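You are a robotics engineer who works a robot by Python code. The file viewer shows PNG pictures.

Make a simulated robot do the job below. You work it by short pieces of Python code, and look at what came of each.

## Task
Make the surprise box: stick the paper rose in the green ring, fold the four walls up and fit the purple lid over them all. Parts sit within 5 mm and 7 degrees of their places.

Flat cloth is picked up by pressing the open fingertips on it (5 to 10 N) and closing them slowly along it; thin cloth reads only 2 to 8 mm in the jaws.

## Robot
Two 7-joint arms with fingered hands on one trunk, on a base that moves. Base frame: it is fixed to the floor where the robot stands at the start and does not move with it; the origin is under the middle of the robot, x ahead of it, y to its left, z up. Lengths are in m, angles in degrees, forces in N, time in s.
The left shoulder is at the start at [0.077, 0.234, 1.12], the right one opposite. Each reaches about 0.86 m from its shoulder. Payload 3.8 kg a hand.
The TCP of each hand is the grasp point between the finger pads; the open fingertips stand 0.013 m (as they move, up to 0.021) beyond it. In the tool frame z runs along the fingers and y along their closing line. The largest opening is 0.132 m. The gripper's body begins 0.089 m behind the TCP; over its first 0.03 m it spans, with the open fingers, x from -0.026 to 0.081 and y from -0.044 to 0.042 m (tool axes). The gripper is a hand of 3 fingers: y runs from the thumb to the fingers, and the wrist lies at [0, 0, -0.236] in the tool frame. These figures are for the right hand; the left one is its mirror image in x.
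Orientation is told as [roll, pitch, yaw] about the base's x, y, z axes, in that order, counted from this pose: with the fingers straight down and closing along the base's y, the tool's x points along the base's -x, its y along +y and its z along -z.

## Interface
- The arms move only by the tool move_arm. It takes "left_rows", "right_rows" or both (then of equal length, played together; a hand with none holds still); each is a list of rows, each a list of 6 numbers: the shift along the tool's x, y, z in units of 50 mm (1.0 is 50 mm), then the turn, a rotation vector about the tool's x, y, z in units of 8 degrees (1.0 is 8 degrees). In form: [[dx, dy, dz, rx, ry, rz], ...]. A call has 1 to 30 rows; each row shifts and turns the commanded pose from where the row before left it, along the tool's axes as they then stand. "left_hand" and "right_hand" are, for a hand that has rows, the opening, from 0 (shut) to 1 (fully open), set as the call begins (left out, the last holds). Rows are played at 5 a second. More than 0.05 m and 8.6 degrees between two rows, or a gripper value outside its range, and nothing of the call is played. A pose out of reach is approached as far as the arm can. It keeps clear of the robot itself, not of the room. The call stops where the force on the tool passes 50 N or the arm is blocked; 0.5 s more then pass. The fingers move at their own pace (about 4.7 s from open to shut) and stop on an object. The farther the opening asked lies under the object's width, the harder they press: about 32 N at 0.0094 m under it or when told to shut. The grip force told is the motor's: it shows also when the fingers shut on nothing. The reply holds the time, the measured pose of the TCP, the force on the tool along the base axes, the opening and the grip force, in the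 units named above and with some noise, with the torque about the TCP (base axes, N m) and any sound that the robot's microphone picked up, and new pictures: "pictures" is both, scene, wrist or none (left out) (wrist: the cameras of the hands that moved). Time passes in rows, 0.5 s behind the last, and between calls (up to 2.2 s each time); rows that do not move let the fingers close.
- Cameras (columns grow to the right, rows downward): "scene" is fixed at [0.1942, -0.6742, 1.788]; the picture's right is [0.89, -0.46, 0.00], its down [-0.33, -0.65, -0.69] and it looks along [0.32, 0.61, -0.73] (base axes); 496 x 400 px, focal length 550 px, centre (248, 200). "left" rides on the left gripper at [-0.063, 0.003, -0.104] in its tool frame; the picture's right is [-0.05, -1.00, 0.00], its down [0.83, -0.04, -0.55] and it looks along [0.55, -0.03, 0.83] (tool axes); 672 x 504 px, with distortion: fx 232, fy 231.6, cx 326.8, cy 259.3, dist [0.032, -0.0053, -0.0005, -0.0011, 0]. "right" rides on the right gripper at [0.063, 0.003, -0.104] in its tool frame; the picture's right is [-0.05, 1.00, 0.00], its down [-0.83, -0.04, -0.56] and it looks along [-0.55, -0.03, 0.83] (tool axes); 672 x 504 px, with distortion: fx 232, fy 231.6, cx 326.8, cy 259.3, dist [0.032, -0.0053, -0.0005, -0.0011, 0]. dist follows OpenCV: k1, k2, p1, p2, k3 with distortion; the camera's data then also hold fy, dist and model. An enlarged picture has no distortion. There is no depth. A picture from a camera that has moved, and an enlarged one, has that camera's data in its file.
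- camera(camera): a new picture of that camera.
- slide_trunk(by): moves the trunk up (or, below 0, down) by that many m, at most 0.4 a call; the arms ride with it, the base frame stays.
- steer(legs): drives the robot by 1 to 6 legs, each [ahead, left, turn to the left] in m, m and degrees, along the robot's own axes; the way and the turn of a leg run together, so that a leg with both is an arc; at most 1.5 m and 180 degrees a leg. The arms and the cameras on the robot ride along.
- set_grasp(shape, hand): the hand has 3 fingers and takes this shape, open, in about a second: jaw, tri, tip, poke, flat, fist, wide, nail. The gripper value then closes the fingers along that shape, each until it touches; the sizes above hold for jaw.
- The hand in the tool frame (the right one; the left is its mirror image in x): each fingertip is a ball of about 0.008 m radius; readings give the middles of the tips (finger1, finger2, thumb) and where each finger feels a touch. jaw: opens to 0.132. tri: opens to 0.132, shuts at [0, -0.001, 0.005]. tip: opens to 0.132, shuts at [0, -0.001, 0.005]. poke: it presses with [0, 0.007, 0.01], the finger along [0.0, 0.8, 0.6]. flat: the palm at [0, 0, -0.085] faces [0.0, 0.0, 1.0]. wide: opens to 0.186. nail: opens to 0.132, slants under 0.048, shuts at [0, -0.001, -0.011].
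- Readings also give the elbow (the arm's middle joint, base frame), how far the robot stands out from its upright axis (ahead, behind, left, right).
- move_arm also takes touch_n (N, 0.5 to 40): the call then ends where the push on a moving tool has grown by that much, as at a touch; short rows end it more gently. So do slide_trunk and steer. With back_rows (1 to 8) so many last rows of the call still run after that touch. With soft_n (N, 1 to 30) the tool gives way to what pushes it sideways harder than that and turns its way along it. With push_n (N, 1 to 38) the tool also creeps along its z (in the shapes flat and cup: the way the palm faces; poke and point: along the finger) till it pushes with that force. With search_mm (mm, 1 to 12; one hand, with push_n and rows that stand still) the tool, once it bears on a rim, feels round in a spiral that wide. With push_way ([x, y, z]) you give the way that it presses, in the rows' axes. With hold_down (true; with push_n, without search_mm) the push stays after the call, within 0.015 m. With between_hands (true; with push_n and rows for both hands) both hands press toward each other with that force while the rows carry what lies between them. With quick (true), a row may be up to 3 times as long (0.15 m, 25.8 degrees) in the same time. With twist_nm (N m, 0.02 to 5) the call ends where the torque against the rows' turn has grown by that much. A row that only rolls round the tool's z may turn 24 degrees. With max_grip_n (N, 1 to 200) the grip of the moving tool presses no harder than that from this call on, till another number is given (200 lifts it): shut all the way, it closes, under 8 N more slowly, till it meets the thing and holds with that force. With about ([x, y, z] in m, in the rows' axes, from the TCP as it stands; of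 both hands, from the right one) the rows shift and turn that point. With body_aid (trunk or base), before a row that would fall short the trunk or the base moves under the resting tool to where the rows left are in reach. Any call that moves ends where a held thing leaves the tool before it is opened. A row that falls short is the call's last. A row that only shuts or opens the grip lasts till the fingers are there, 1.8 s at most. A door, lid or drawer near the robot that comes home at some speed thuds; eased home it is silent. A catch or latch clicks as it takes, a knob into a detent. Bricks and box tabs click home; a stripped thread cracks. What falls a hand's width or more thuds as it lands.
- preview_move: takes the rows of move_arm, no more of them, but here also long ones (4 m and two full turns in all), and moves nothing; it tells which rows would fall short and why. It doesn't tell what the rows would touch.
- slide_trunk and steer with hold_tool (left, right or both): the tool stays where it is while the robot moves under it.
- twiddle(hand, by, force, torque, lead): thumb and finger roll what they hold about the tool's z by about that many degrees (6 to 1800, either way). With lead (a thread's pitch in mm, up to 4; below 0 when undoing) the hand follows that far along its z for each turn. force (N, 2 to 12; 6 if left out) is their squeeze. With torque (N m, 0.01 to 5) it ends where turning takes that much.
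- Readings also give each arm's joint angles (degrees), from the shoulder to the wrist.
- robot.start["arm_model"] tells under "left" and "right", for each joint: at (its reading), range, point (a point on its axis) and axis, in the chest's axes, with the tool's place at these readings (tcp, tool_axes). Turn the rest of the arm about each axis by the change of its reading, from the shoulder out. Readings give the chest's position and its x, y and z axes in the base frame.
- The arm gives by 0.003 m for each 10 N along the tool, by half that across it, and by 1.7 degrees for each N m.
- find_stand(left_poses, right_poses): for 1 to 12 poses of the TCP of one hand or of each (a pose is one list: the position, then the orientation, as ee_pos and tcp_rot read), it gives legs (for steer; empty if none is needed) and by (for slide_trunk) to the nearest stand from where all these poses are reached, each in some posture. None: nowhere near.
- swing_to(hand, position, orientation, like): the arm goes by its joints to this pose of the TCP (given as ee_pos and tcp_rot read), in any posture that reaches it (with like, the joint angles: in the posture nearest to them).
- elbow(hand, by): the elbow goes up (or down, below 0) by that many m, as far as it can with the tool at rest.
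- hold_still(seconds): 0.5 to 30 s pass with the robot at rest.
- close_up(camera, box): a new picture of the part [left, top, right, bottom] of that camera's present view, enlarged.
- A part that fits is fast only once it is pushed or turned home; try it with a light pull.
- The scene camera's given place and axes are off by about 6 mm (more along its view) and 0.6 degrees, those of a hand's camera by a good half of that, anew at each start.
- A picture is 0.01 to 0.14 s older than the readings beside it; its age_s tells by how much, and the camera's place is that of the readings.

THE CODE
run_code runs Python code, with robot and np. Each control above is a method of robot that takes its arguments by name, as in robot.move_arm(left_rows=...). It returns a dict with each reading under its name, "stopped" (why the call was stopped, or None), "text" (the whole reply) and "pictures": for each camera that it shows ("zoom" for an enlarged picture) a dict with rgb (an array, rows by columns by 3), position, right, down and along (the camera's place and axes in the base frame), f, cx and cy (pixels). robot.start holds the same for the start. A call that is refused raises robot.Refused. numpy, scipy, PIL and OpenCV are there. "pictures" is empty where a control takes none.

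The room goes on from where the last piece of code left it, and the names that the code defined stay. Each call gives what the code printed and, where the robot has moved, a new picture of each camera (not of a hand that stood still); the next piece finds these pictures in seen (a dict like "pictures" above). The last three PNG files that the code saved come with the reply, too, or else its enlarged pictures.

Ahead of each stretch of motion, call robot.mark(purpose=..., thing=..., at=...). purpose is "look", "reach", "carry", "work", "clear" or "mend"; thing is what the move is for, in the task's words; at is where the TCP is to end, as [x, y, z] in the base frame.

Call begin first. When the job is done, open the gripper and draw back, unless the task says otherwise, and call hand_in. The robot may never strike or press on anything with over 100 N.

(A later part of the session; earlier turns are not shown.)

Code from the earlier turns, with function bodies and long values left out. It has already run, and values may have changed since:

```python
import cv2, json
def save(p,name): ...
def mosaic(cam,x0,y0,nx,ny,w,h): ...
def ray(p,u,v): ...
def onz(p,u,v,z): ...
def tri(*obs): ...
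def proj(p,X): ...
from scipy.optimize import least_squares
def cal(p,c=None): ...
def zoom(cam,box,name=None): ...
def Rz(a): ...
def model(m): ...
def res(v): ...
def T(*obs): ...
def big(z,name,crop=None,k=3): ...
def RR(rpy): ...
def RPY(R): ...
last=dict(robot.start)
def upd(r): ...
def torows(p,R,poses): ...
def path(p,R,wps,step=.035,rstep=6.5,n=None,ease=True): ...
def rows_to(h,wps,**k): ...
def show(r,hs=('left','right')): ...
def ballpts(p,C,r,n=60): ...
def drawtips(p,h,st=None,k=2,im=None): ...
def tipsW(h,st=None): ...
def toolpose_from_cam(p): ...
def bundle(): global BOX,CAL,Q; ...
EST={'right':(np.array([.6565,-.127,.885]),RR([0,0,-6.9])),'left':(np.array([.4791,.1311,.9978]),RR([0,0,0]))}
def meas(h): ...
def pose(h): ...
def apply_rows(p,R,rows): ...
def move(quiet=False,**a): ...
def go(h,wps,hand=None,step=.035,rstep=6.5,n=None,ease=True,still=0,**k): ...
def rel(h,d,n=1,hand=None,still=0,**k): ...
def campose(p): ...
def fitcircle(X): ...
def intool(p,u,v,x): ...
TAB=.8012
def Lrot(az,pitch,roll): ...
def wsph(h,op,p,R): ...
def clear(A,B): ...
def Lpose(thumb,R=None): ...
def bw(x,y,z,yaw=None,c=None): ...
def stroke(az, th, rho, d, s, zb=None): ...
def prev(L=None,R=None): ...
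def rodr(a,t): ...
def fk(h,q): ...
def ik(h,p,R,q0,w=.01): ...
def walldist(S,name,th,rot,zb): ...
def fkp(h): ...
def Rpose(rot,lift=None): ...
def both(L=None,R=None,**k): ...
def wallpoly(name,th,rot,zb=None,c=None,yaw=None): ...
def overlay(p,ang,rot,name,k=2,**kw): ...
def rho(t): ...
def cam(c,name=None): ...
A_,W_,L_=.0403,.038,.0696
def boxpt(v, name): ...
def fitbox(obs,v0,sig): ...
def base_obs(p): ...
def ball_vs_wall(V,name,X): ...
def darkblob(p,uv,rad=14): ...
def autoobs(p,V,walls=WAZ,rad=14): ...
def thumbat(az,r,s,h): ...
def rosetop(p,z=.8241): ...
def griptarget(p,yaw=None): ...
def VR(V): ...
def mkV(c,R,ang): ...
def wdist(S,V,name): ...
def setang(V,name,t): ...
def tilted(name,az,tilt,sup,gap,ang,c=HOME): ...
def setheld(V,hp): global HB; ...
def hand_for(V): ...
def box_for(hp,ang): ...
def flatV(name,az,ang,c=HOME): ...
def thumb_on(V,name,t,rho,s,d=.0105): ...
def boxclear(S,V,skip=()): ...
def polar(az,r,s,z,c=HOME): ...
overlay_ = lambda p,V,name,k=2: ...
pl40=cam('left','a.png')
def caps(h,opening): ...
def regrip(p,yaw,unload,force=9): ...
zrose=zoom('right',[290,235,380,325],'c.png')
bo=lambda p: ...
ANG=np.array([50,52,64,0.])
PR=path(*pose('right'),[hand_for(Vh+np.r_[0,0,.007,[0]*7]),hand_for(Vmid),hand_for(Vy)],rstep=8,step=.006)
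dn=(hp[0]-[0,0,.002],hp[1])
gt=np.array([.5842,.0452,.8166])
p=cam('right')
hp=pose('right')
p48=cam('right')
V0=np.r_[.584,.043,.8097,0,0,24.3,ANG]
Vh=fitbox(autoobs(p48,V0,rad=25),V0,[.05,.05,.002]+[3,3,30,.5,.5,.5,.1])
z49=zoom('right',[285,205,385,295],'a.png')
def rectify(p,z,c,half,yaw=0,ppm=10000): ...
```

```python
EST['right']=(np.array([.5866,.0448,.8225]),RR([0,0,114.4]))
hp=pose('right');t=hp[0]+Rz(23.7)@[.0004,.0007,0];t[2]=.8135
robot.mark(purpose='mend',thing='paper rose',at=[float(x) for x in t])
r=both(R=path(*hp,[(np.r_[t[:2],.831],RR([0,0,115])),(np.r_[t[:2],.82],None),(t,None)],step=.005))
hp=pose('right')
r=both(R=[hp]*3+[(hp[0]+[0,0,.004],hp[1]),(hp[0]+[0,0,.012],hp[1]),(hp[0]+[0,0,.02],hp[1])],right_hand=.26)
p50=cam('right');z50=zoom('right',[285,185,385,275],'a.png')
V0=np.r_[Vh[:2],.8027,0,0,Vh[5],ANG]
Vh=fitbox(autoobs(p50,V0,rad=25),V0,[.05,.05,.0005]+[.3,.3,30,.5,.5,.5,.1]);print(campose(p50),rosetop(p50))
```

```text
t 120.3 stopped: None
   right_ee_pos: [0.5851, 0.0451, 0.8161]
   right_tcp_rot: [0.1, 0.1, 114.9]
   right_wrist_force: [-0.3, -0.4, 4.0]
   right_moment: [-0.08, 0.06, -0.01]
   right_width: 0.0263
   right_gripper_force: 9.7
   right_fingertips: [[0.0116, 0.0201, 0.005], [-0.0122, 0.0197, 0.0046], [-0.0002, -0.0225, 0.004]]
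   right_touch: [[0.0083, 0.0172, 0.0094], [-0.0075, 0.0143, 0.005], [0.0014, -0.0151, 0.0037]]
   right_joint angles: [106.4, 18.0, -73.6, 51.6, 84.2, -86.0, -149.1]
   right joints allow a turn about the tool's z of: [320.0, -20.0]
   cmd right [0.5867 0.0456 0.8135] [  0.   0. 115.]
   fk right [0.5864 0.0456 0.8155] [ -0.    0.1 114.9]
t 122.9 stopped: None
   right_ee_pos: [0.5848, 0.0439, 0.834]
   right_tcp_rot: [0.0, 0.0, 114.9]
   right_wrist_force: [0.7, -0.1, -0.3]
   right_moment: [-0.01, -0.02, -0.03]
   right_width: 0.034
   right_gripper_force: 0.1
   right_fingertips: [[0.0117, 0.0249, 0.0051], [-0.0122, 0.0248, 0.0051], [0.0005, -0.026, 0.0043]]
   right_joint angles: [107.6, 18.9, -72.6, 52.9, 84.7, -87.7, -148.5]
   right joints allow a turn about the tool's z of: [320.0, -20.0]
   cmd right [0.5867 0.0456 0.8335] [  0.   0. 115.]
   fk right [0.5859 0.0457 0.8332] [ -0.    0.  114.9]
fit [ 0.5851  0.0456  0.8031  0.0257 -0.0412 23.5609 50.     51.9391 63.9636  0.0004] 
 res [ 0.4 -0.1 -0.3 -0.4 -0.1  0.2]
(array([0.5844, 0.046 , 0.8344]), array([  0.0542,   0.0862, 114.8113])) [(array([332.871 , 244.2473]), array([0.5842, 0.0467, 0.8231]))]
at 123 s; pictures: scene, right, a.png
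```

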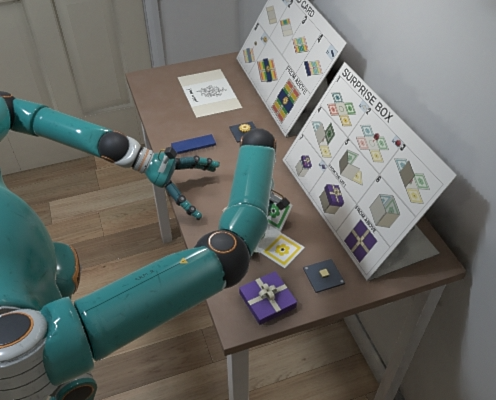

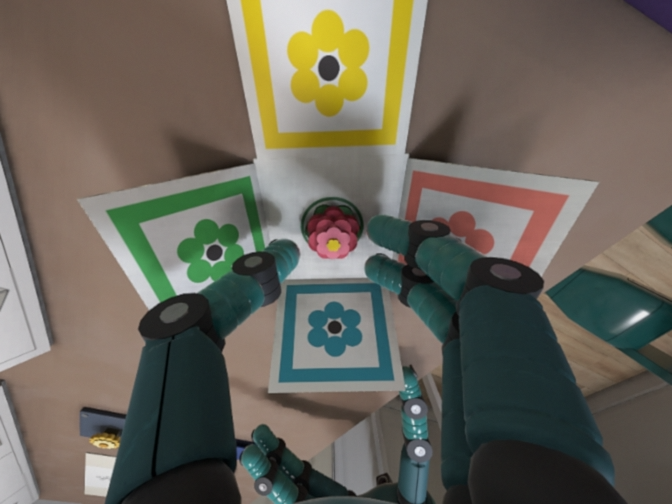

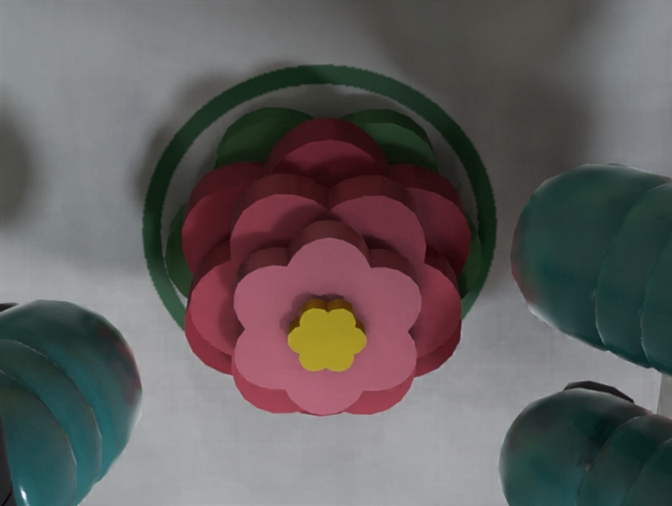

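```python
hp=pose('right');ro=np.array([.5865,.0463,0]);yt=hp[1][:,1]
t=ro+yt*.0235;t[2]=.8385
robot.mark(purpose='mend',thing='paper rose',at=[float(x) for x in t])
r=both(R=path(*hp,[(np.r_[hp[0][:2],.843],None),(np.r_[t[:2],.846],None),(np.r_[t[:2],.8405],None)],step=.009),right_hand=.2)
z51=zoom('right',[225,170,395,300],'a.png');zoom('left',[370,30,510,130],'b.png')
print(proj(cal(z51),[.5842,.0467,.824]),proj(cal(z51),campose(z51)[0]+hp[1]@[0,-.0235,.0145]))
```

```text
t 124.5 stopped: None
   right_ee_pos: [0.5635, 0.0356, 0.8401]
   right_tcp_rot: [0.1, 0.1, 114.9]
   right_wrist_force: [-0.2, 0.0, 0.8]
   right_moment: [-0.03, -0.04, 0.02]
   right_width: 0.0253
   right_gripper_force: 0.1
   right_fingertips: [[0.012, 0.021, 0.0065], [-0.0114, 0.0199, 0.0055], [-0.0002, -0.0214, 0.0037]]
   right_joint angles: [106.3, 23.6, -71.9, 63.8, 84.4, -89.0, -142.5]
   right joints allow a turn about the tool's z of: [320.0, -30.0]
   cmd right [0.5652 0.0364 0.8405] [  0.   0. 115.]
   fk right [0.5637 0.0364 0.8392] [  0.1   0.1 114.9]
[264.8669 286.5224] [264.4202 282.1931]
at 125 s; pictures: scene, right, a.png, b.png
```

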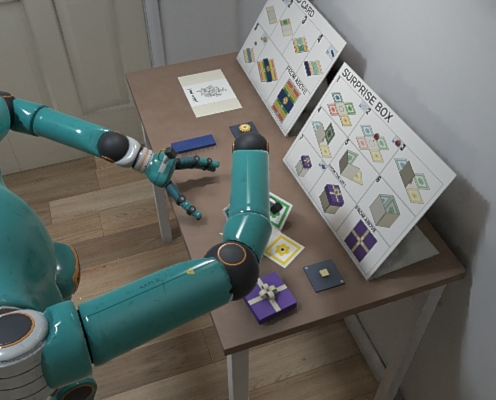

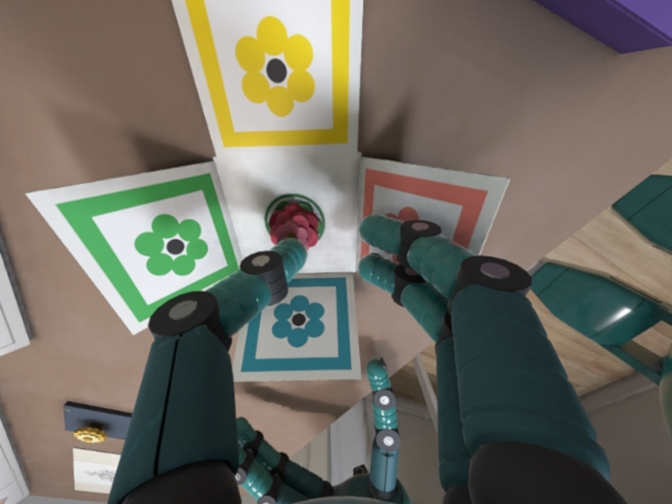

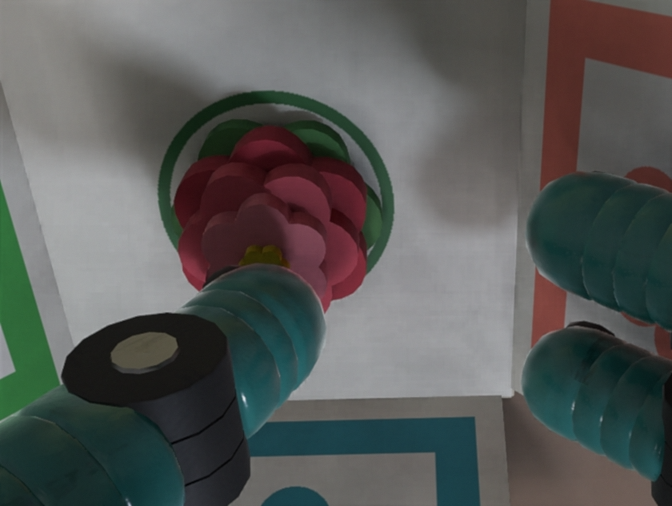

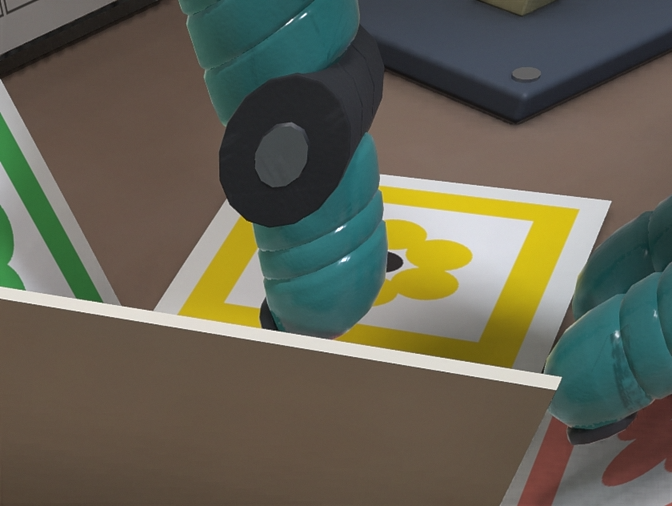

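```python
r=move(right_rows=[[0,0,1/50,0,0,0]]+[[0]*6]*19,push_n=16);print(fkp('right')[0])
z52=zoom('right',[225,170,395,300],'a.png');
```

```text
t 128.7 stopped: None
   right_ee_pos: [0.5625, 0.0364, 0.8336]
   right_tcp_rot: [-0.9, -0.1, 114.7]
   right_wrist_force: [-3.6, -3.3, 15.6]
   right_mean force: [-1.07, -2.41, 15.4]
   right_moment: [0.08, -0.31, -0.05]
   right_width: 0.0268
   right_gripper_force: 0.0
   right_fingertips: [[0.012, 0.021, 0.0065], [-0.0114, 0.0199, 0.0055], [-0.0002, -0.0214, 0.0037]]
   right_touch: [-, -, [0.0013, -0.0232, 0.0142]]
   right_joint angles: [105.5, 23.9, -71.8, 64.7, 83.4, -87.9, -141.9]
   right joints allow a turn about the tool's z of: [320.0, -30.0]
   cmd right [0.5625 0.0364 0.8336] [ -0.9  -0.1 114.7]
[0.5618 0.0359 0.8348]
at 129 s; pictures: scene, right, a.png
```

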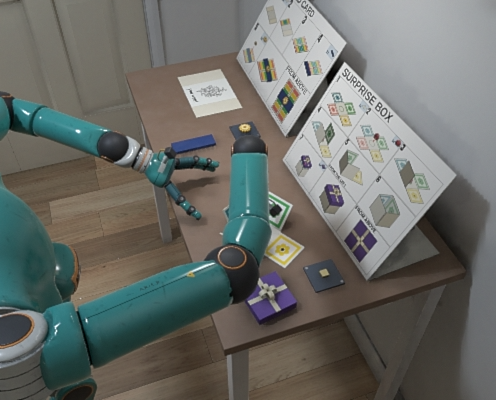

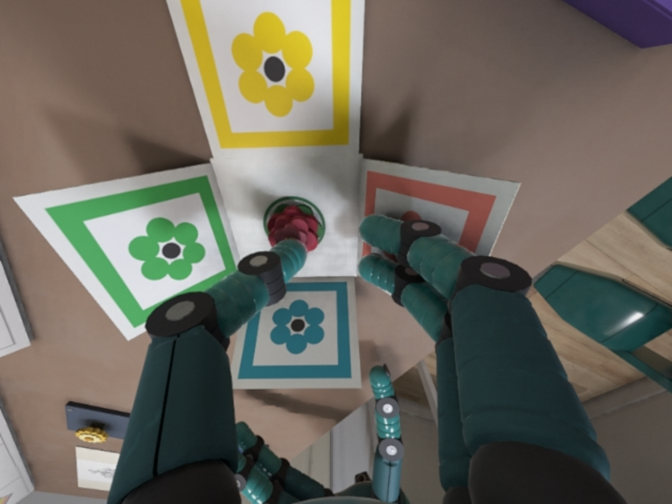

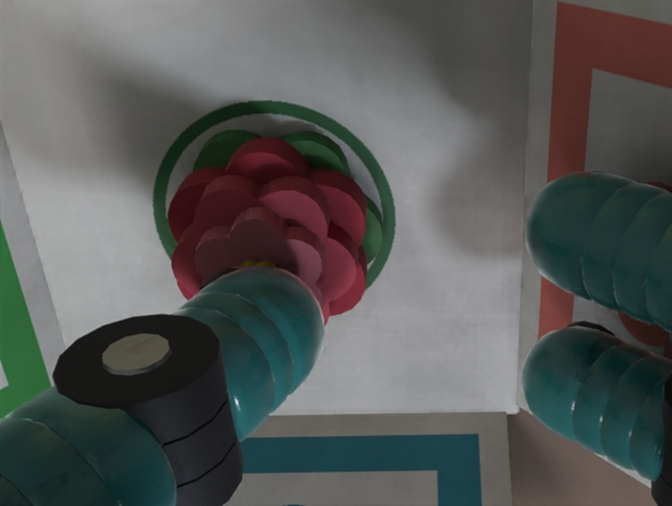

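```python
robot.mark(purpose='work',thing='paper rose (try the bond)',at=[.576,.042,.8195])
r=move(right_rows=[[0,0,-d/50,0,0,0] for d in (4,5,6,5)],quiet=True)
EST['right']=(fkp('right')[0],RR([0,0,114.9]));print(EST['right'][0],r['right_wrist_force'])
p53=cam('right')
V0=np.r_[Vh[:2],.8027,0,0,Vh[5],ANG]
V1=fitbox(autoobs(p53,V0,rad=25),V0,[.05,.05,.0005]+[.3,.3,30,.5,.5,.5,.1])
ro=V1[:3]+[-.0009,.0011,0]+(fkp('right')[0]-campose(p53)[0])*.5
hp=pose('right')
if hp[0][2]>.838:
    r=both(R=path(*hp,[(np.r_[(ro+yt*.003)[:2],.843],None),(np.r_[(ro+yt*.001)[:2],.83],None),(np.r_[(ro+yt*.002)[:2],.8198],None),(np.r_[(ro+yt*.011)[:2],.8198],None)],step=.0065),right_hand=.3)
    p54=cam('right');z54=zoom('right',[265,195,385,295],'a.png')
    V2=fitbox(autoobs(p54,V0,rad=25),V0,[.05,.05,.0005]+[.3,.3,30,.5,.5,.5,.1]);print(rosetop(p54),V2[:2]-V1[:2])
```

```text
[0.5624 0.0364 0.8479] [-0.5, 1.2, 0.3]
fit [ 0.5895  0.0462  0.8027  0.0029  0.0054 23.724  50.     51.9945 64.0016  0.    ] 
 res [-0.   0.1 -0.   0.   0.  -0. ]
t 132.8 stopped: None
   right_ee_pos: [0.5781, 0.0439, 0.8178]
   right_tcp_rot: [-0.2, -0.1, 114.8]
   right_wrist_force: [0.1, -0.6, -0.3]
   right_moment: [-0.02, 0.01, -0.03]
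   right_width: 0.0378
   right_gripper_force: 0.0
   right_fingertips: [[0.0121, 0.0271, 0.0062], [-0.0114, 0.028, 0.0062], [-0.0002, -0.028, 0.0042]]
   right_joint angles: [105.0, 19.8, -71.5, 56.2, 82.3, -87.1, -146.5]
   right joints allow a turn about the tool's z of: [320.0, -20.0]
   cmd right [0.5782 0.0436 0.8198] [  0.    0.  114.9]
   fk right [0.5776 0.0437 0.8185] [ -0.3  -0.2 114.6]
fit [ 0.5846  0.043   0.8013  0.0169  0.0989 23.4805 50.     51.9238 64.0457 -0.0017] 
 res [-0.1  0.7 -0.2  0.8  0.2 -0.5]
[(array([323.024, 258.096]), array([0.5843, 0.0429, 0.8231]))] [-0.005  -0.0033]
at 133 s; pictures: scene, right, a.png
```

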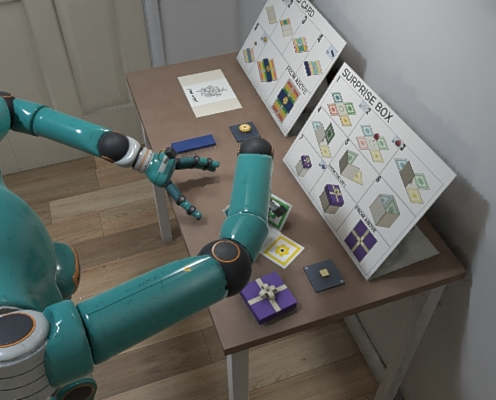

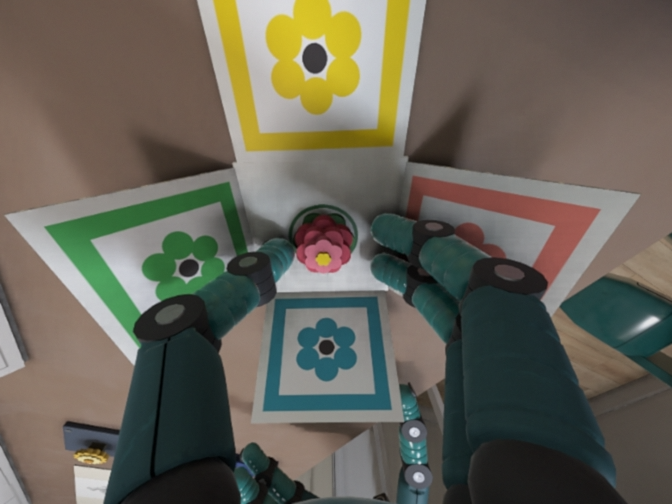

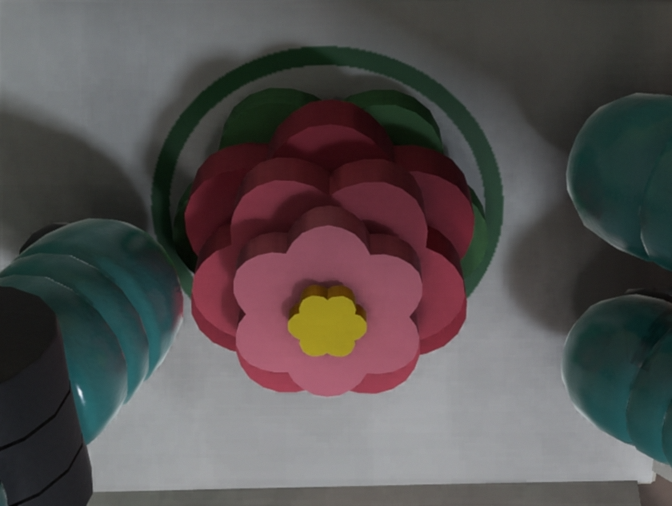

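```python
Pr,Rr=np.array([.5837,.0403,.8168]),RR([.2,.2,90.1])
f=lambda v:np.r_[proj(cal(pl40),Pr+Rr@[v[0],-v[1],v[2]])-[484,136],proj(cal(pl40),Pr+Rr@[v[0],v[1],v[2]])-[516,153]]
s=least_squares(f,[-.045,.008,-.11]);print('block corner',s.x,s.fun)
OPS=[18,26,37,55,85,132]
THC=np.array([[(-17,3.5),(-27,-19),(-46.5,-47.5)],[(-21,4.2),(-29.7,-19.2),(-48,-48)],[(-28,4),(-36,-19.2),(-51.5,-50)],[(-37,4.4),(-42.5,-19.8),(-54,-51.3)],[(-52,4.4),(-53,-20.3),(-57,-53)],[(-75.5,4.5),(-68,-20.5),(-54.5,-52)]])
FC=np.array([[(16,5),(30,-16),(40,-47)],[(21,5.5),(33.7,-16.4),(43.4,-48)],[(27,5),(38.8,-16.5),(46.1,-48.8)],[(35,5.3),(45.7,-17.8),(50.6,-50.5)],[(50.5,5.2),(56,-19.8),(55,-53)],[(74,5),(67,-21.5),(55.5,-53.5)]])
VB=np.r_[.5846,.0432,.8027,0,0,23.5,ANG]
def wrappose(y,x=0,h=.0215,pit=17,rol=0,V=None,dyaw=0):
    V=VB if V is None else V
    p=V[:3]+Rz(V[5])@[x,y,0];p[2]=TAB+h
    return p,Lrot(V[5]-90+dyaw,pit,rol)
def low(S): return round(1000*((S[:,2]-S[:,3]).min()-TAB),1)
for x in (0,.004,.007,.01):
  for rol,h in ((0,.0235),(3,.0195)):
    q=wrappose(.036,x,h,19,rol);S=wsph('left',132,*q);print(x,rol,[round(1000*wdist(S,VB,w).min(),1) for w in ('red','green','blue')],low(S[:54]),low(S[54:]))
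for y in (-.01,-.015,-.02,-.025):
    q=wrappose(y,0,.023);S=wsph('left',85,*q);Vx=VB.copy();Vx[6:9]=[90,90,94]
    print(y,[round(1000*wdist(S,Vx,w).min(),1) for w in ('red','green')],[round(1000*wdist(S[i:i+18],Vx,'blue').min(),1) for i in (0,18,36)],low(S[:54]),low(S[54:]))
PL=path(*pose('left'),[wrappose(.115,.007,.03,21,4),wrappose(.06,.007,.0205,19,3)])
print(len(PL),[round(1000*boxclear(wsph('left',132,*a),VB)) for a in PL],[low(wsph('left',132,*a)) for a in PL])
print(prev(PL+[wrappose(.03),wrappose(0),wrappose(-.025),wrappose(-.025,0,.06)]))
print(ik('left',*wrappose(-.02),last['left_joint angles']),fk('left',ik('left',*wrappose(.11),last['left_joint angles'])[0])[2][3:])
```

```text
block corner [-0.0459  0.0058 -0.1035] [-0.4405  0.9491  0.409  -0.891 ]
0 0 [np.float64(-1.3), np.float64(-7.6), np.float64(10.5)] 2.5 13.9
0 3 [np.float64(3.6), np.float64(-7.9), np.float64(9.7)] 2.2 9.9
0.004 0 [np.float64(-4.0), np.float64(-4.5), np.float64(9.8)] 2.5 13.9
0.004 3 [np.float64(0.8), np.float64(-5.4), np.float64(12.2)] 2.2 9.9
0.007 0 [np.float64(-5.7), np.float64(-2.9), np.float64(7.5)] 2.5 13.9
0.007 3 [np.float64(-1.2), np.float64(-3.8), np.float64(9.7)] 2.2 9.9
0.01 0 [np.float64(-7.0), np.float64(-1.0), np.float64(5.0)] 2.5 13.9
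0.01 3 [np.float64(-3.1), np.float64(-1.8), np.float64(7.3)] 2.2 9.9
-0.01 [np.float64(0.2), np.float64(-0.9)] [np.float64(3.8), np.float64(5.4), np.float64(2.0)] 2.0 9.2
-0.015 [np.float64(-1.6), np.float64(-3.5)] [np.float64(1.4), np.float64(2.2), np.float64(0.1)] 2.0 9.2
-0.02 [np.float64(-3.3), np.float64(-5.3)] [np.float64(-1.2), np.float64(0.2), np.float64(-3.0)] 2.0 9.2
-0.025 [np.float64(-6.8), np.float64(-8.9)] [np.float64(-4.3), np.float64(-2.7), np.float64(-5.3)] 2.0 9.2
9 [68, 70, 69, 66, 61, 52, 41, 22, 8] [np.float64(12.6), np.float64(13.6), np.float64(14.4), np.float64(14.9), np.float64(15.0), np.float64(14.5), np.float64(11.4), np.float64(6.7), np.float64(3.2)]
['every row is in reach']
(array([  95.8295,   57.3558, -104.4841,   90.1778, -120.1549,  -22.9502,  -68.7169]), np.float64(42.51586509246347), np.float64(2.063962138955584e-06)) [[0.2896 0.4806 1.108 ]
 [0.355  0.4537 1.0377]
 [0.4506 0.3513 0.8918]
 [0.4716 0.3031 0.8757]]
at 133 s; pictures: scene
```

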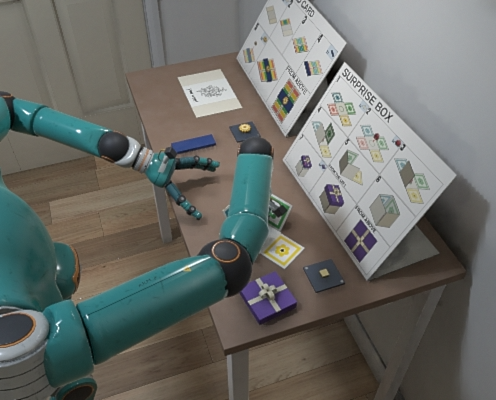

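```python
def tipsloc(q,op=132):
    S=wsph('left',op,*q);return ((S[[0,18,36],:3]-VB[:3])@Rz(VB[5])*1000).round(1).tolist()
best=[]
for pit in (24,28,32):
  for rol in (3,4,5):
    for dy in (0,2,4):
      for x in np.arange(0,.014,.002):
        q=wrappose(.036,x,.02,pit,rol,dyaw=dy);S=wsph('left',132,*q);h=.02+(.0025-low(S[:54])/1000)
        q=wrappose(.036,x,h,pit,rol,dyaw=dy);S=wsph('left',132,*q)
        d=[round(1000*float(wdist(S,VB,w).min()),1) for w in ('red','green','blue')];best.append((min(d),pit,rol,dy,round(x,3),round(h,4),d,tipsloc(q)))
for pit in (24,28,32):
    for b in sorted([b for b in best if b[1]==pit],reverse=True)[:3]: print(b)
```

```text
(-2.8, 24, 5, 0, np.float64(0.012), np.float64(0.0193), [-2.6, -2.8, 5.6], [[-63.2, 34.6, 10.0], [86.8, 33.7, 10.7], [84.7, 23.9, 32.6]])
(-3.1, 24, 4, 0, np.float64(0.01), np.float64(0.0188), [-2.1, -3.1, 6.8], [[-65.3, 34.0, 10.7], [84.7, 34.2, 9.0], [83.0, 24.5, 30.9]])
(-3.2, 24, 5, 4, np.float64(0.008), np.float64(0.0193), [-2.6, -3.2, 8.1], [[-66.9, 29.3, 10.0], [82.7, 38.9, 10.7], [81.3, 29.0, 32.6]])
(-3.3, 28, 4, 0, np.float64(0.012), np.float64(0.0189), [-3.3, -3.0, 4.2], [[-63.3, 34.5, 10.6], [86.7, 34.8, 9.0], [85.0, 23.5, 30.2]])
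(-3.6, 28, 4, 4, np.float64(0.008), np.float64(0.0189), [-3.6, -3.2, 6.7], [[-67.0, 29.2, 10.6], [82.6, 40.0, 9.0], [81.7, 28.7, 30.2]])
(-3.6, 28, 4, 2, np.float64(0.01), np.float64(0.0189), [-3.6, -3.1, 5.3], [[-65.2, 31.9, 10.6], [84.7, 37.4, 9.0], [83.4, 26.1, 30.2]])
(-3.9, 32, 4, 2, np.float64(0.01), np.float64(0.0189), [-3.9, -3.7, 3.9], [[-65.2, 32.3, 10.5], [84.6, 38.0, 9.0], [83.4, 25.2, 29.3]])
(-4.1, 32, 4, 4, np.float64(0.008), np.float64(0.0189), [-4.0, -4.1, 5.0], [[-67.1, 29.7, 10.5], [82.5, 40.6, 9.0], [81.7, 27.8, 29.3]])
(-4.2, 32, 5, 4, np.float64(0.01), np.float64(0.0195), [-4.2, -4.1, 3.8], [[-65.0, 30.4, 10.0], [84.7, 39.9, 10.7], [83.5, 27.1, 31.0]])
at 133 s; pictures: none, as the robot has not moved
```

```python
def bl(x,y,z,V=None):
    V=VB if V is None else V
    p=V[:3]+Rz(V[5])@[x,y,0];p[2]=z;return p
E0=wrappose(.062,.020,.0215,20,3,dyaw=-7);E1=wrappose(.045,.019,.0205,20,3,dyaw=-7);E2=wrappose(.043,.001,.021,19,2,dyaw=-5);E3=wrappose(.033,0,.0225,18,1,dyaw=1)
for q in (E0,E1,E2,E3):
    S=wsph('left',132,*q);print([round(1000*float(wdist(S,VB,w).min()),1) for w in ('red','green','blue')],low(S[:54]),low(S[54:]),tipsloc(q))
PL=path(*pose('left'),[wrappose(.115,.022,.03,22,5,dyaw=0),E0],n=12)
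hp=pose('right')
PR=path(*hp,[(bl(-.002,-.003,.824),None),(bl(0,-.04,.828),RR([0,0,113.5])),(bl(0,-.078,.824),None),(bl(0,-.080,.8128),None)],n=12,step=.01)
print([round(1000*boxclear(wsph('left',132,*a),VB)) for a in PL],[low(wsph('left',132,*a)) for a in PL],[round(1000*boxclear(wsph('right',38,*a),VB,['yellow'])) for a in PR])
print(prev(PL+[E1,E2,E3,wrappose(-.014,0,.023)],PR+[PR[-1]]*4))
robot.mark(purpose='reach',thing='red, green and blue walls',at=[float(x) for x in E3[0]])
r=both(PL,PR)
p55=cam('right');pl55=cam('left')
overlay_(pl55,VB,'a.png');
```

```text
[21.3, 11.1, 15.3] 4.2 14.0 [[-55.2, 68.3, 14.7], [93.7, 51.0, 10.7], [91.5, 43.0, 33.2]]
[4.5, 4.4, 6.8] 3.2 13.0 [[-56.2, 51.3, 13.7], [92.7, 34.0, 9.7], [90.5, 26.0, 32.2]]
[7.8, -7.3, 14.5] 2.5 11.4 [[-74.5, 46.2, 15.5], [74.9, 34.9, 9.0], [73.4, 27.2, 31.7]]
[-1.8, -7.9, 9.0] 2.8 10.8 [[-75.4, 27.8, 18.4], [74.2, 32.8, 9.3], [73.9, 25.4, 32.1]]
[67, 68, 68, 67, 64, 61, 56, 51, 43, 32, 18, 11] [np.float64(12.3), np.float64(12.8), np.float64(13.4), np.float64(13.8), np.float64(14.1), np.float64(14.1), np.float64(13.9), np.float64(13.5), np.float64(12.8), np.float64(10.1), np.float64(6.7), np.float64(4.2)] [9, 12, 12, 13, 13, 14, 15, 19, 24, 27, 26, 25]
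['every row is in reach']
t 135.8 stopped: None
   left_ee_pos: [0.5791, 0.1075, 0.8249]
   left_tcp_rot: [8.6, -69.8, -82.7]
   left_wrist_force: [0.0, 0.1, 1.0]
   left_moment: [-0.01, 0.02, 0.04]
   left_width: 0.1319
   left_gripper_force: 0.0
   left_fingertips: [[-0.0125, 0.0742, 0.0048], [0.0124, 0.0746, 0.0048], [0.0, -0.0749, 0.0047]]
   left_joint angles: [98.9, 65.1, -111.5, 85.9, -145.3, -36.2, -49.6]
   right_ee_pos: [0.6158, -0.0304, 0.8166]
   right_tcp_rot: [-0.1, -0.2, 113.3]
   right_wrist_force: [-0.8, 0.3, 7.8]
   right_moment: [-0.01, 0.11, -0.02]
   right_width: 0.0388
   right_gripper_force: 0.0
   right_fingertips: [[0.0118, 0.027, 0.0052], [-0.0116, 0.0292, 0.0048], [0.0002, -0.0291, 0.0046]]
   right_touch: [[0.0126, 0.0269, 0.014], [-0.0098, 0.0279, 0.0141], [0.0027, -0.0319, 0.014]]
   right_joint angles: [103.6, 26.6, -71.7, 53.6, 83.9, -86.2, -154.7]
   left joints allow a turn about the tool's z of: [130.0, -240.0]
   right joints allow a turn about the tool's z of: [330.0, -10.0]
   cmd left [0.5782 0.108  0.8227] [  8.2 -69.8 -82.2]
   cmd right [ 0.6165 -0.0302  0.8128] [  0.    0.  113.5]
   fk left [0.5796 0.1082 0.8239] [  8.7 -69.7 -82.7]
   fk right [ 0.6157 -0.0288  0.8167] [ -0.1  -0.3 113.4]
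at 136 s; pictures: scene, right, left, a.png
```

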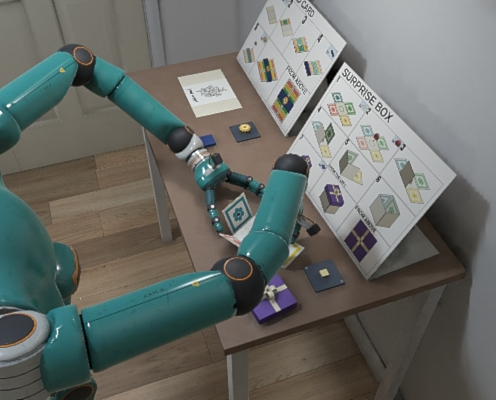

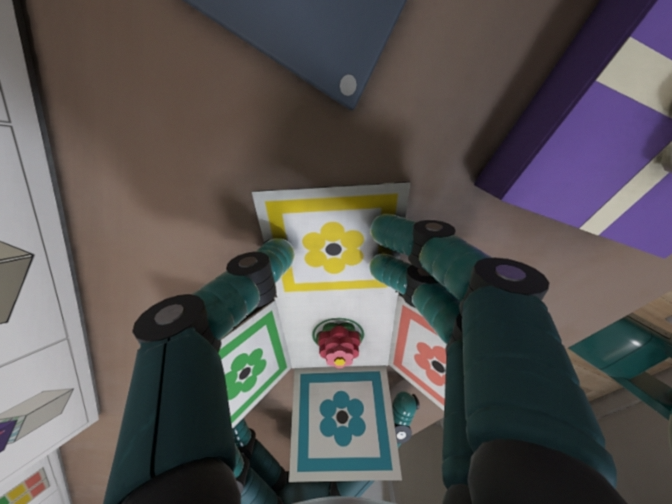

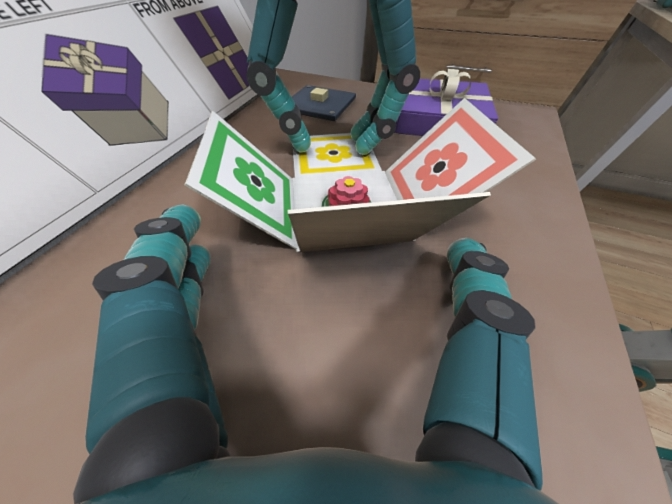

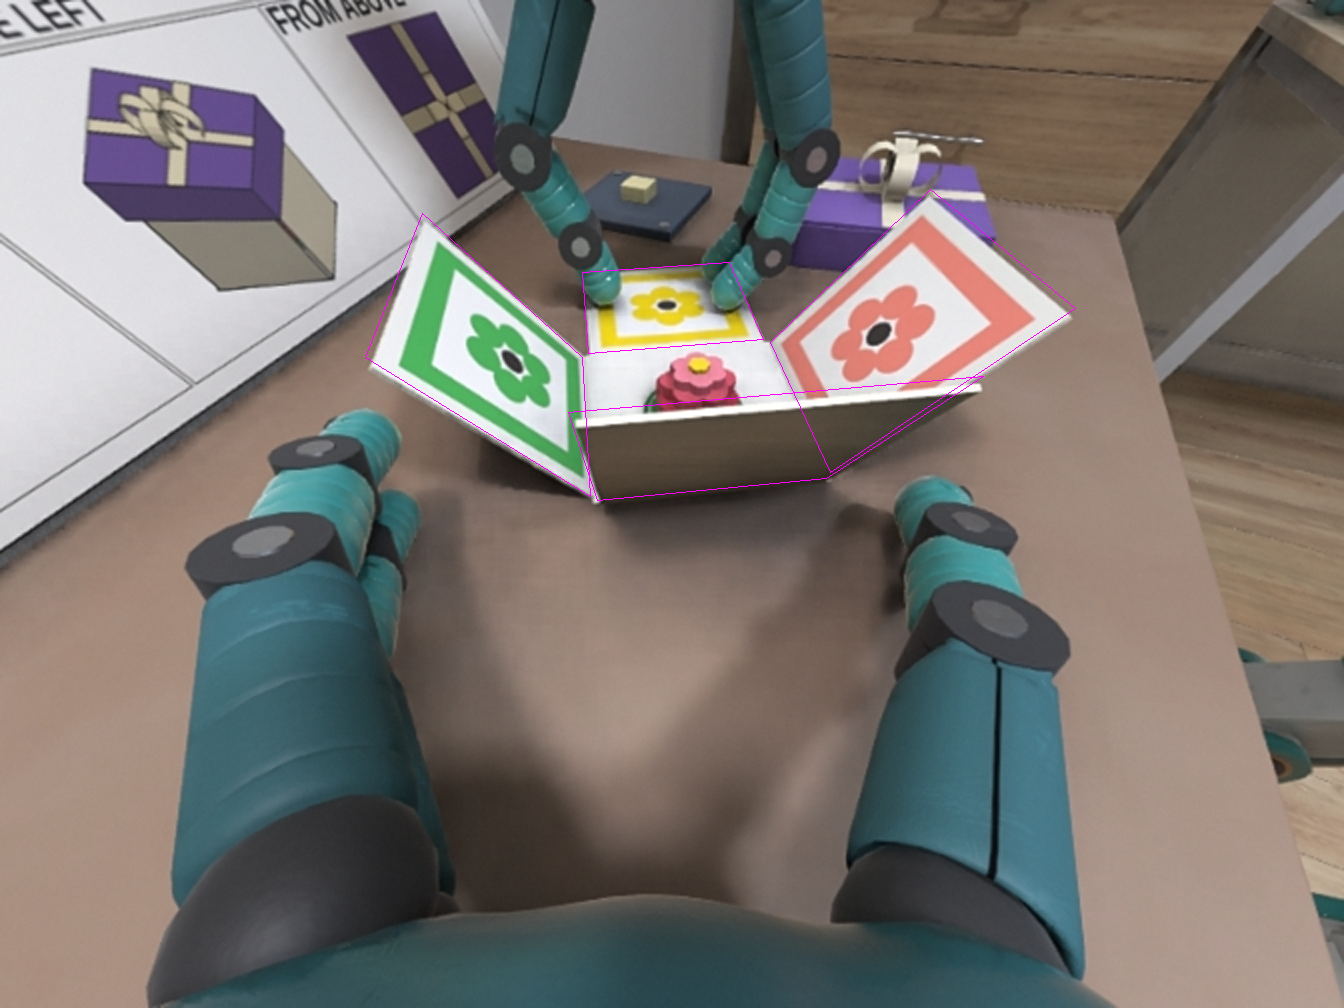

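```python
E3=wrappose(.033,-.003,.0215,18,1.5,dyaw=1)
robot.mark(purpose='work',thing='red and green walls',at=[float(x) for x in wrappose(.02)[0]])
r=both(path(*pose('left'),[E1,E2,E3],step=.007),quiet=True)
cam('left','a.png')
r=both(path(*pose('left'),[wrappose(.022,0,.0225,17,0)],n=8),left_hand=.70,max_grip_n=8)
pl56=cam('left');p56=cam('right','b.png')
```

```text
fk left [0.5683 0.0732 0.8241] [  4.8 -71.9 -70.7]
t 140.3 stopped: None
   left_ee_pos: [0.5766, 0.0638, 0.8231]
   left_tcp_rot: [0.1, -73.3, -66.7]
   left_wrist_force: [0.9, 0.8, -0.2]
   left_moment: [0.01, -0.04, 0.06]
   left_width: 0.0764
   left_gripper_force: 1.2
   left_fingertips: [[-0.0121, 0.0437, 0.0057], [0.0122, 0.0447, 0.0048], [-0.0005, -0.0505, 0.0035]]
   left_touch: [[-0.0108, 0.0357, 0.0047], [0.0122, 0.0373, 0.0059], [-0.0001, -0.0437, 0.0033]]
   left_joint angles: [89.6, 64.3, -97.8, 94.1, -133.3, -22.4, -60.7]
   left joints allow a turn about the tool's z of: [130.0, -250.0]
   cmd left [0.5758 0.0634 0.8237] [ -0.  -73.  -66.5]
   fk left [0.5761 0.0638 0.8248] [  0.2 -73.3 -66.8]
at 140 s; pictures: scene, left, a.png, b.png
```

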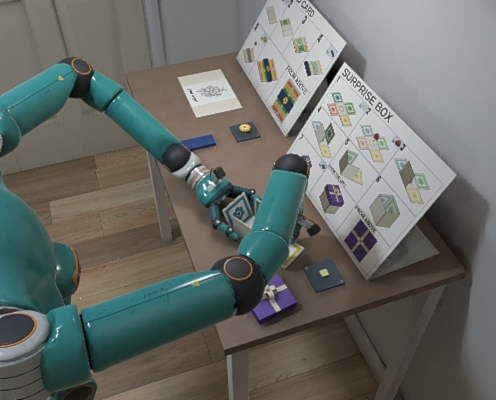

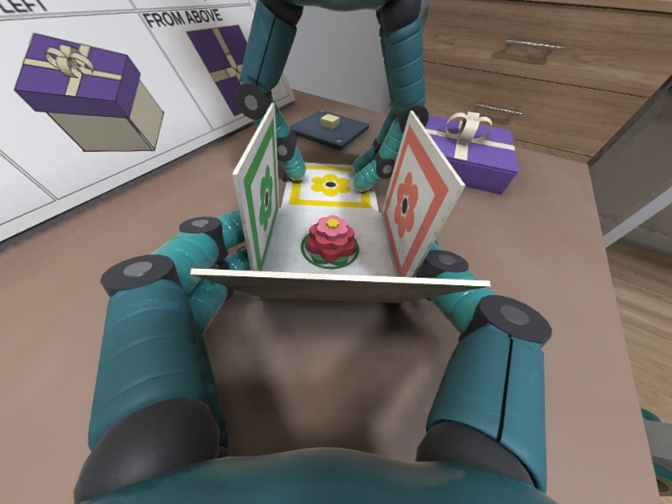

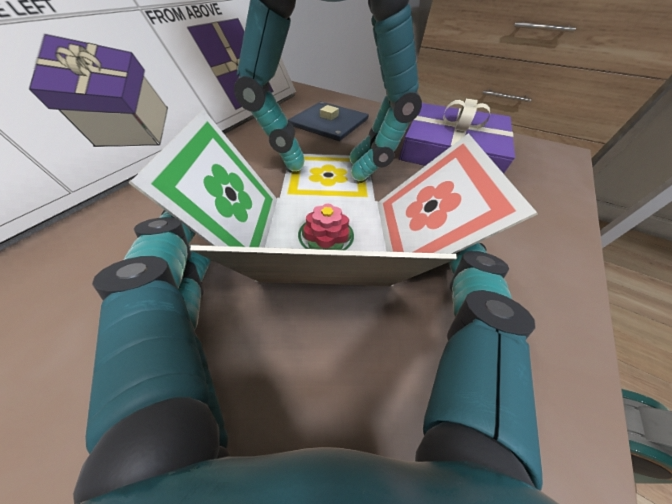

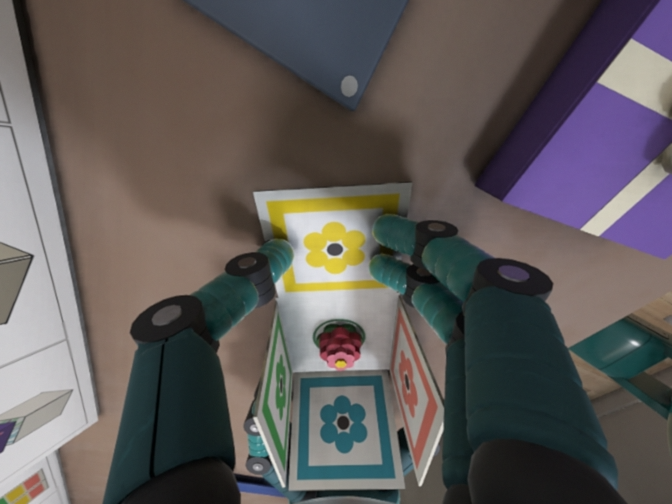

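```python
z56=zoom('left',[170,80,510,330]);big(z56,'a.png',k=2)
z57=zoom('right',[240,285,460,500]);big(z57,'b.png',k=2)
zoom('scene',[190,160,290,260],'c.png')
for n,uv,x in [('th dip',(446,260),-.011),('th pip',(517,315),-.0125),('f1 dip',(201,223),-.0215),('f1 pip',(138,269),-.023)]: print(n,intool(pl56,*uv,x).round(1))
print(r['text'])
```

```text
th dip [-11.  -49.8 -21.5]
th pip [-12.5 -57.4 -53.9]
f1 dip [-21.5  53.  -18.9]
f1 pip [-23.   54.5 -52.6]
t: 140.3
left_ee_pos: [0.5766, 0.0638, 0.8231]
left_tcp_rot: [0.1, -73.3, -66.7]
left_wrist_force: [0.9, 0.8, -0.2]
left_moment: [0.01, -0.04, 0.06]
left_width: 0.0764
left_gripper_force: 1.2
left_shape: jaw
left_fingertips: [[-0.0121, 0.0437, 0.0057], [0.0122, 0.0447, 0.0048], [-0.0005, -0.0505, 0.0035]]
left_touch: [[-0.0108, 0.0357, 0.0047], [0.0122, 0.0373, 0.0059], [-0.0001, -0.0437, 0.0033]]
left_joint angles: [89.6, 64.3, -97.8, 94.1, -133.3, -22.4, -60.7]
left_elbow: [0.3211, 0.4456, 1.0713]
right_ee_pos: [0.6159, -0.0308, 0.8163]
right_tcp_rot: [0.0, -0.2, 113.4]
right_wrist_force: [0.2, -0.3, 8.3]
right_moment: [-0.12, 0.13, 0.03]
right_width: 0.0409
right_gripper_force: 0.2
right_shape: jaw
right_fingertips: [[0.0119, 0.0277, 0.0055], [-0.0119, 0.0269, 0.0053], [0.0002, -0.0291, 0.0046]]
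right_touch: [[0.0133, 0.0284, 0.0142], [-0.0104, 0.0269, 0.0136], [0.0037, -0.0327, 0.0139]]
right_joint angles: [103.6, 26.6, -71.7, 53.5, 83.9, -86.3, -154.8]
right_elbow: [0.4005, -0.2349, 1.0729]
left joints allow a turn about the tool's z of: [130.0, -250.0]
trunk travel left (down, up): [-0.406, 0.075]
robot x, y, heading: [-0.0033, -0.0027, -0.1]
stands out: [0.684, 0.28, 0.524, 0.314]
chest position: [0.0305, 0.0005, 1.1079]
chest axes: [[0.9207, 0.0, -0.3903], [0.0, 1.0, -0.0001], [0.3903, 0.0001, 0.9207]]
at 140 s; pictures: a.png, b.png, c.png
```

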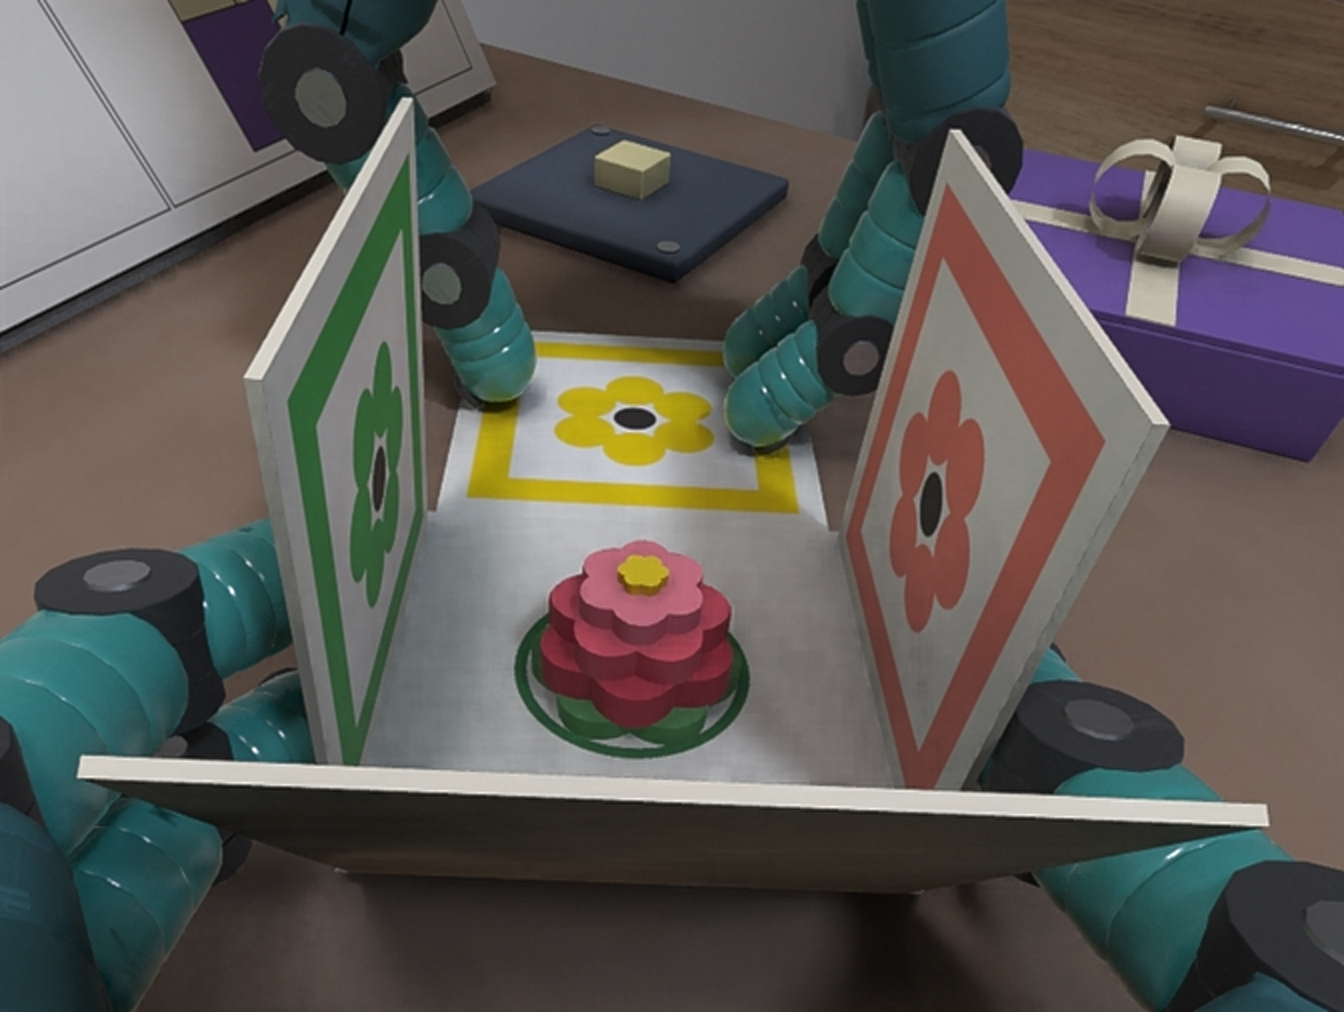

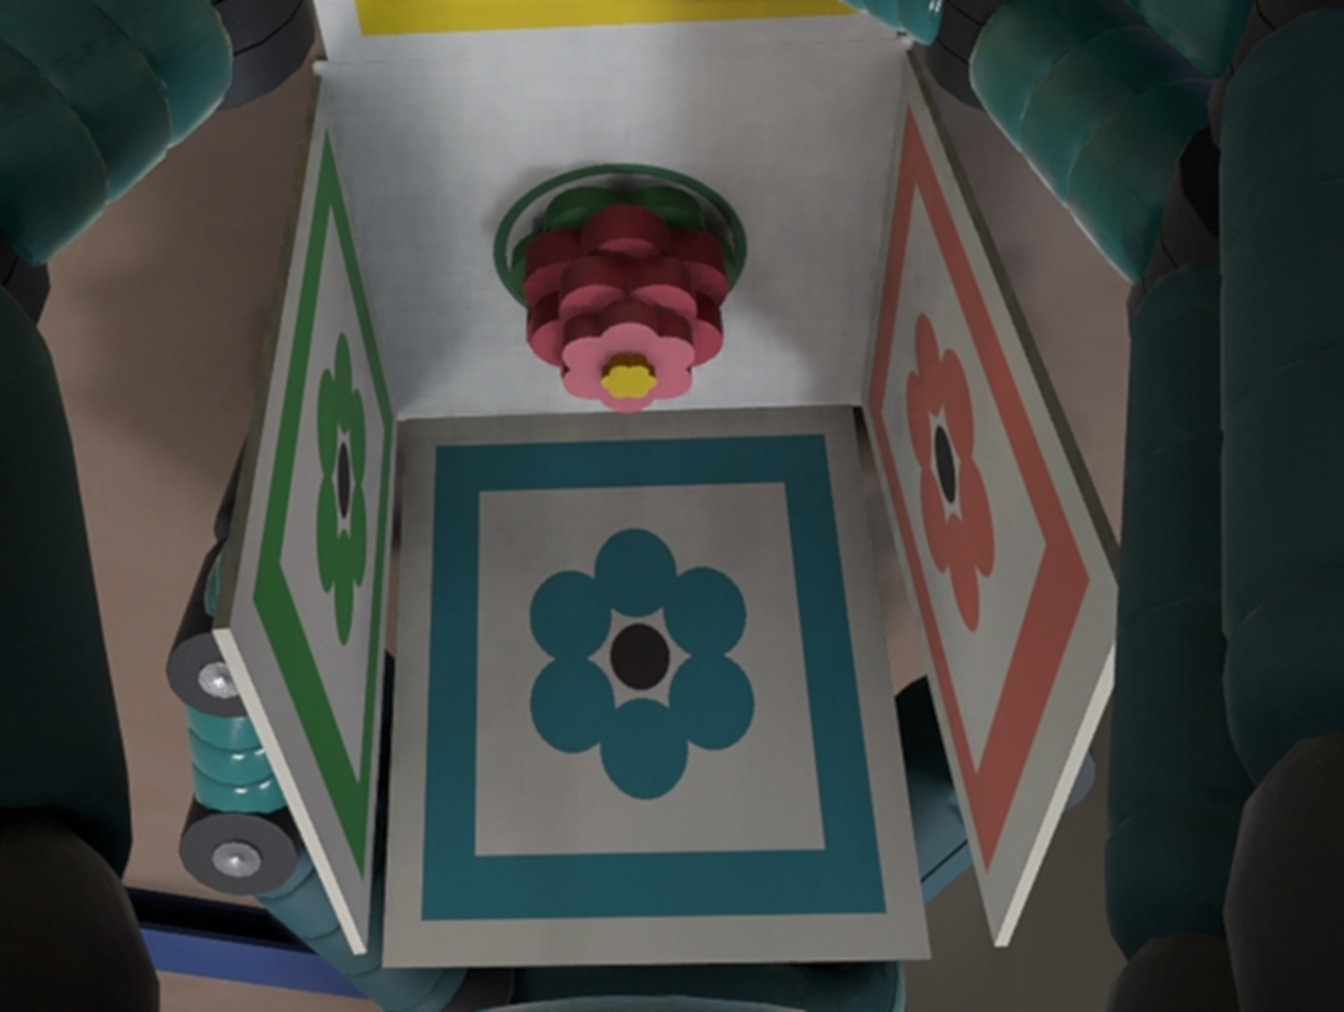

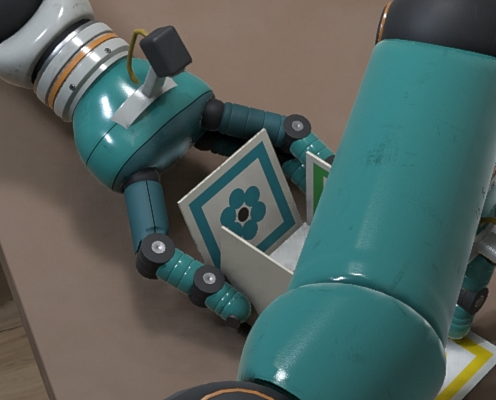

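```python
H=lambda z,n,u,v:(z,n,u/2-.25,v/2-.25)
oL=[H(z56,('green',L_,-W_),413,99),H(z56,('green',L_,W_),264,378),H(z56,('red',L_,W_),949,130),H(z56,('red',L_,-W_),1151,424),H(z56,('blue',L_,-W_),83,756),H(z56,('blue',L_,W_),1267,806),H(z56,('green',L_/2,0),379,478),H(z56,('red',L_/2,0),931,503),H(z56,(A_,-A_),428,511),H(z56,(-A_,-A_),839,532)]
oR=[H(z57,('green',L_,-W_),229,629),H(z57,('green',L_,W_),367,953),H(z57,('red',L_,-W_),995,946),H(z57,('blue',L_,-W_),383,967),H(z57,('blue',L_,W_),931,959),H(z57,('green',L_/2,0),344,480),H(z57,('red',L_/2,0),946,464),H(z57,('blue',L_/2,0),640,656),H(z57,(A_,-A_),320,66),H(z57,(-A_,-A_),905,41)]
V0=VB.copy();V0[6:8]=[90,92]
VL=fitbox(oL,V0,[.01]*3+[5,5,5,20,20,20,.1]);VRr=fitbox(oR,V0,[.01]*3+[5,5,5,20,20,20,.1])
print(campose(z56),fkp('left')[0])
tw=fkp('left')[0]+np.array(last['left_fingertips'])@fkp('left')[1].T
print(((tw-VL[:3])@VR(VL)*1000).round(1))
```

```text
fit [ 0.583   0.0431  0.8025  2.3021 -0.1005 23.6261 90.8343 95.0693 62.8572  0.    ] 
 res [ 0.8  0.3 -0.1  0.4 -0.1  0.1 -0.4 -0.6  0.3 -0.  -0.1  0.1 -1.8 -0.8  2.1  0.5 -1.5  0.   0.6 -0.2]
fit [ 0.5826  0.0433  0.8038  2.541   0.0588 23.8418 90.3886 94.9164 63.5468  0.    ] 
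 res [ 0.4 -0.7 -0.2 -2.2 -0.4 -1.7  0.9  0.2 -0.2  0.4 -2.   2.   1.   1.2  0.   1.8 -3.1  0.3  2.4 -0.5]
(array([0.5757, 0.064 , 0.8238]), array([  0.329 , -73.2313, -66.8483])) [0.5761 0.0638 0.8248]
[[ 45.7  13.8  31.6]
 [ 46.7  20.7   8.3]
 [-48.5  19.3  21. ]]
at 140 s; pictures: none, as the robot has not moved
```

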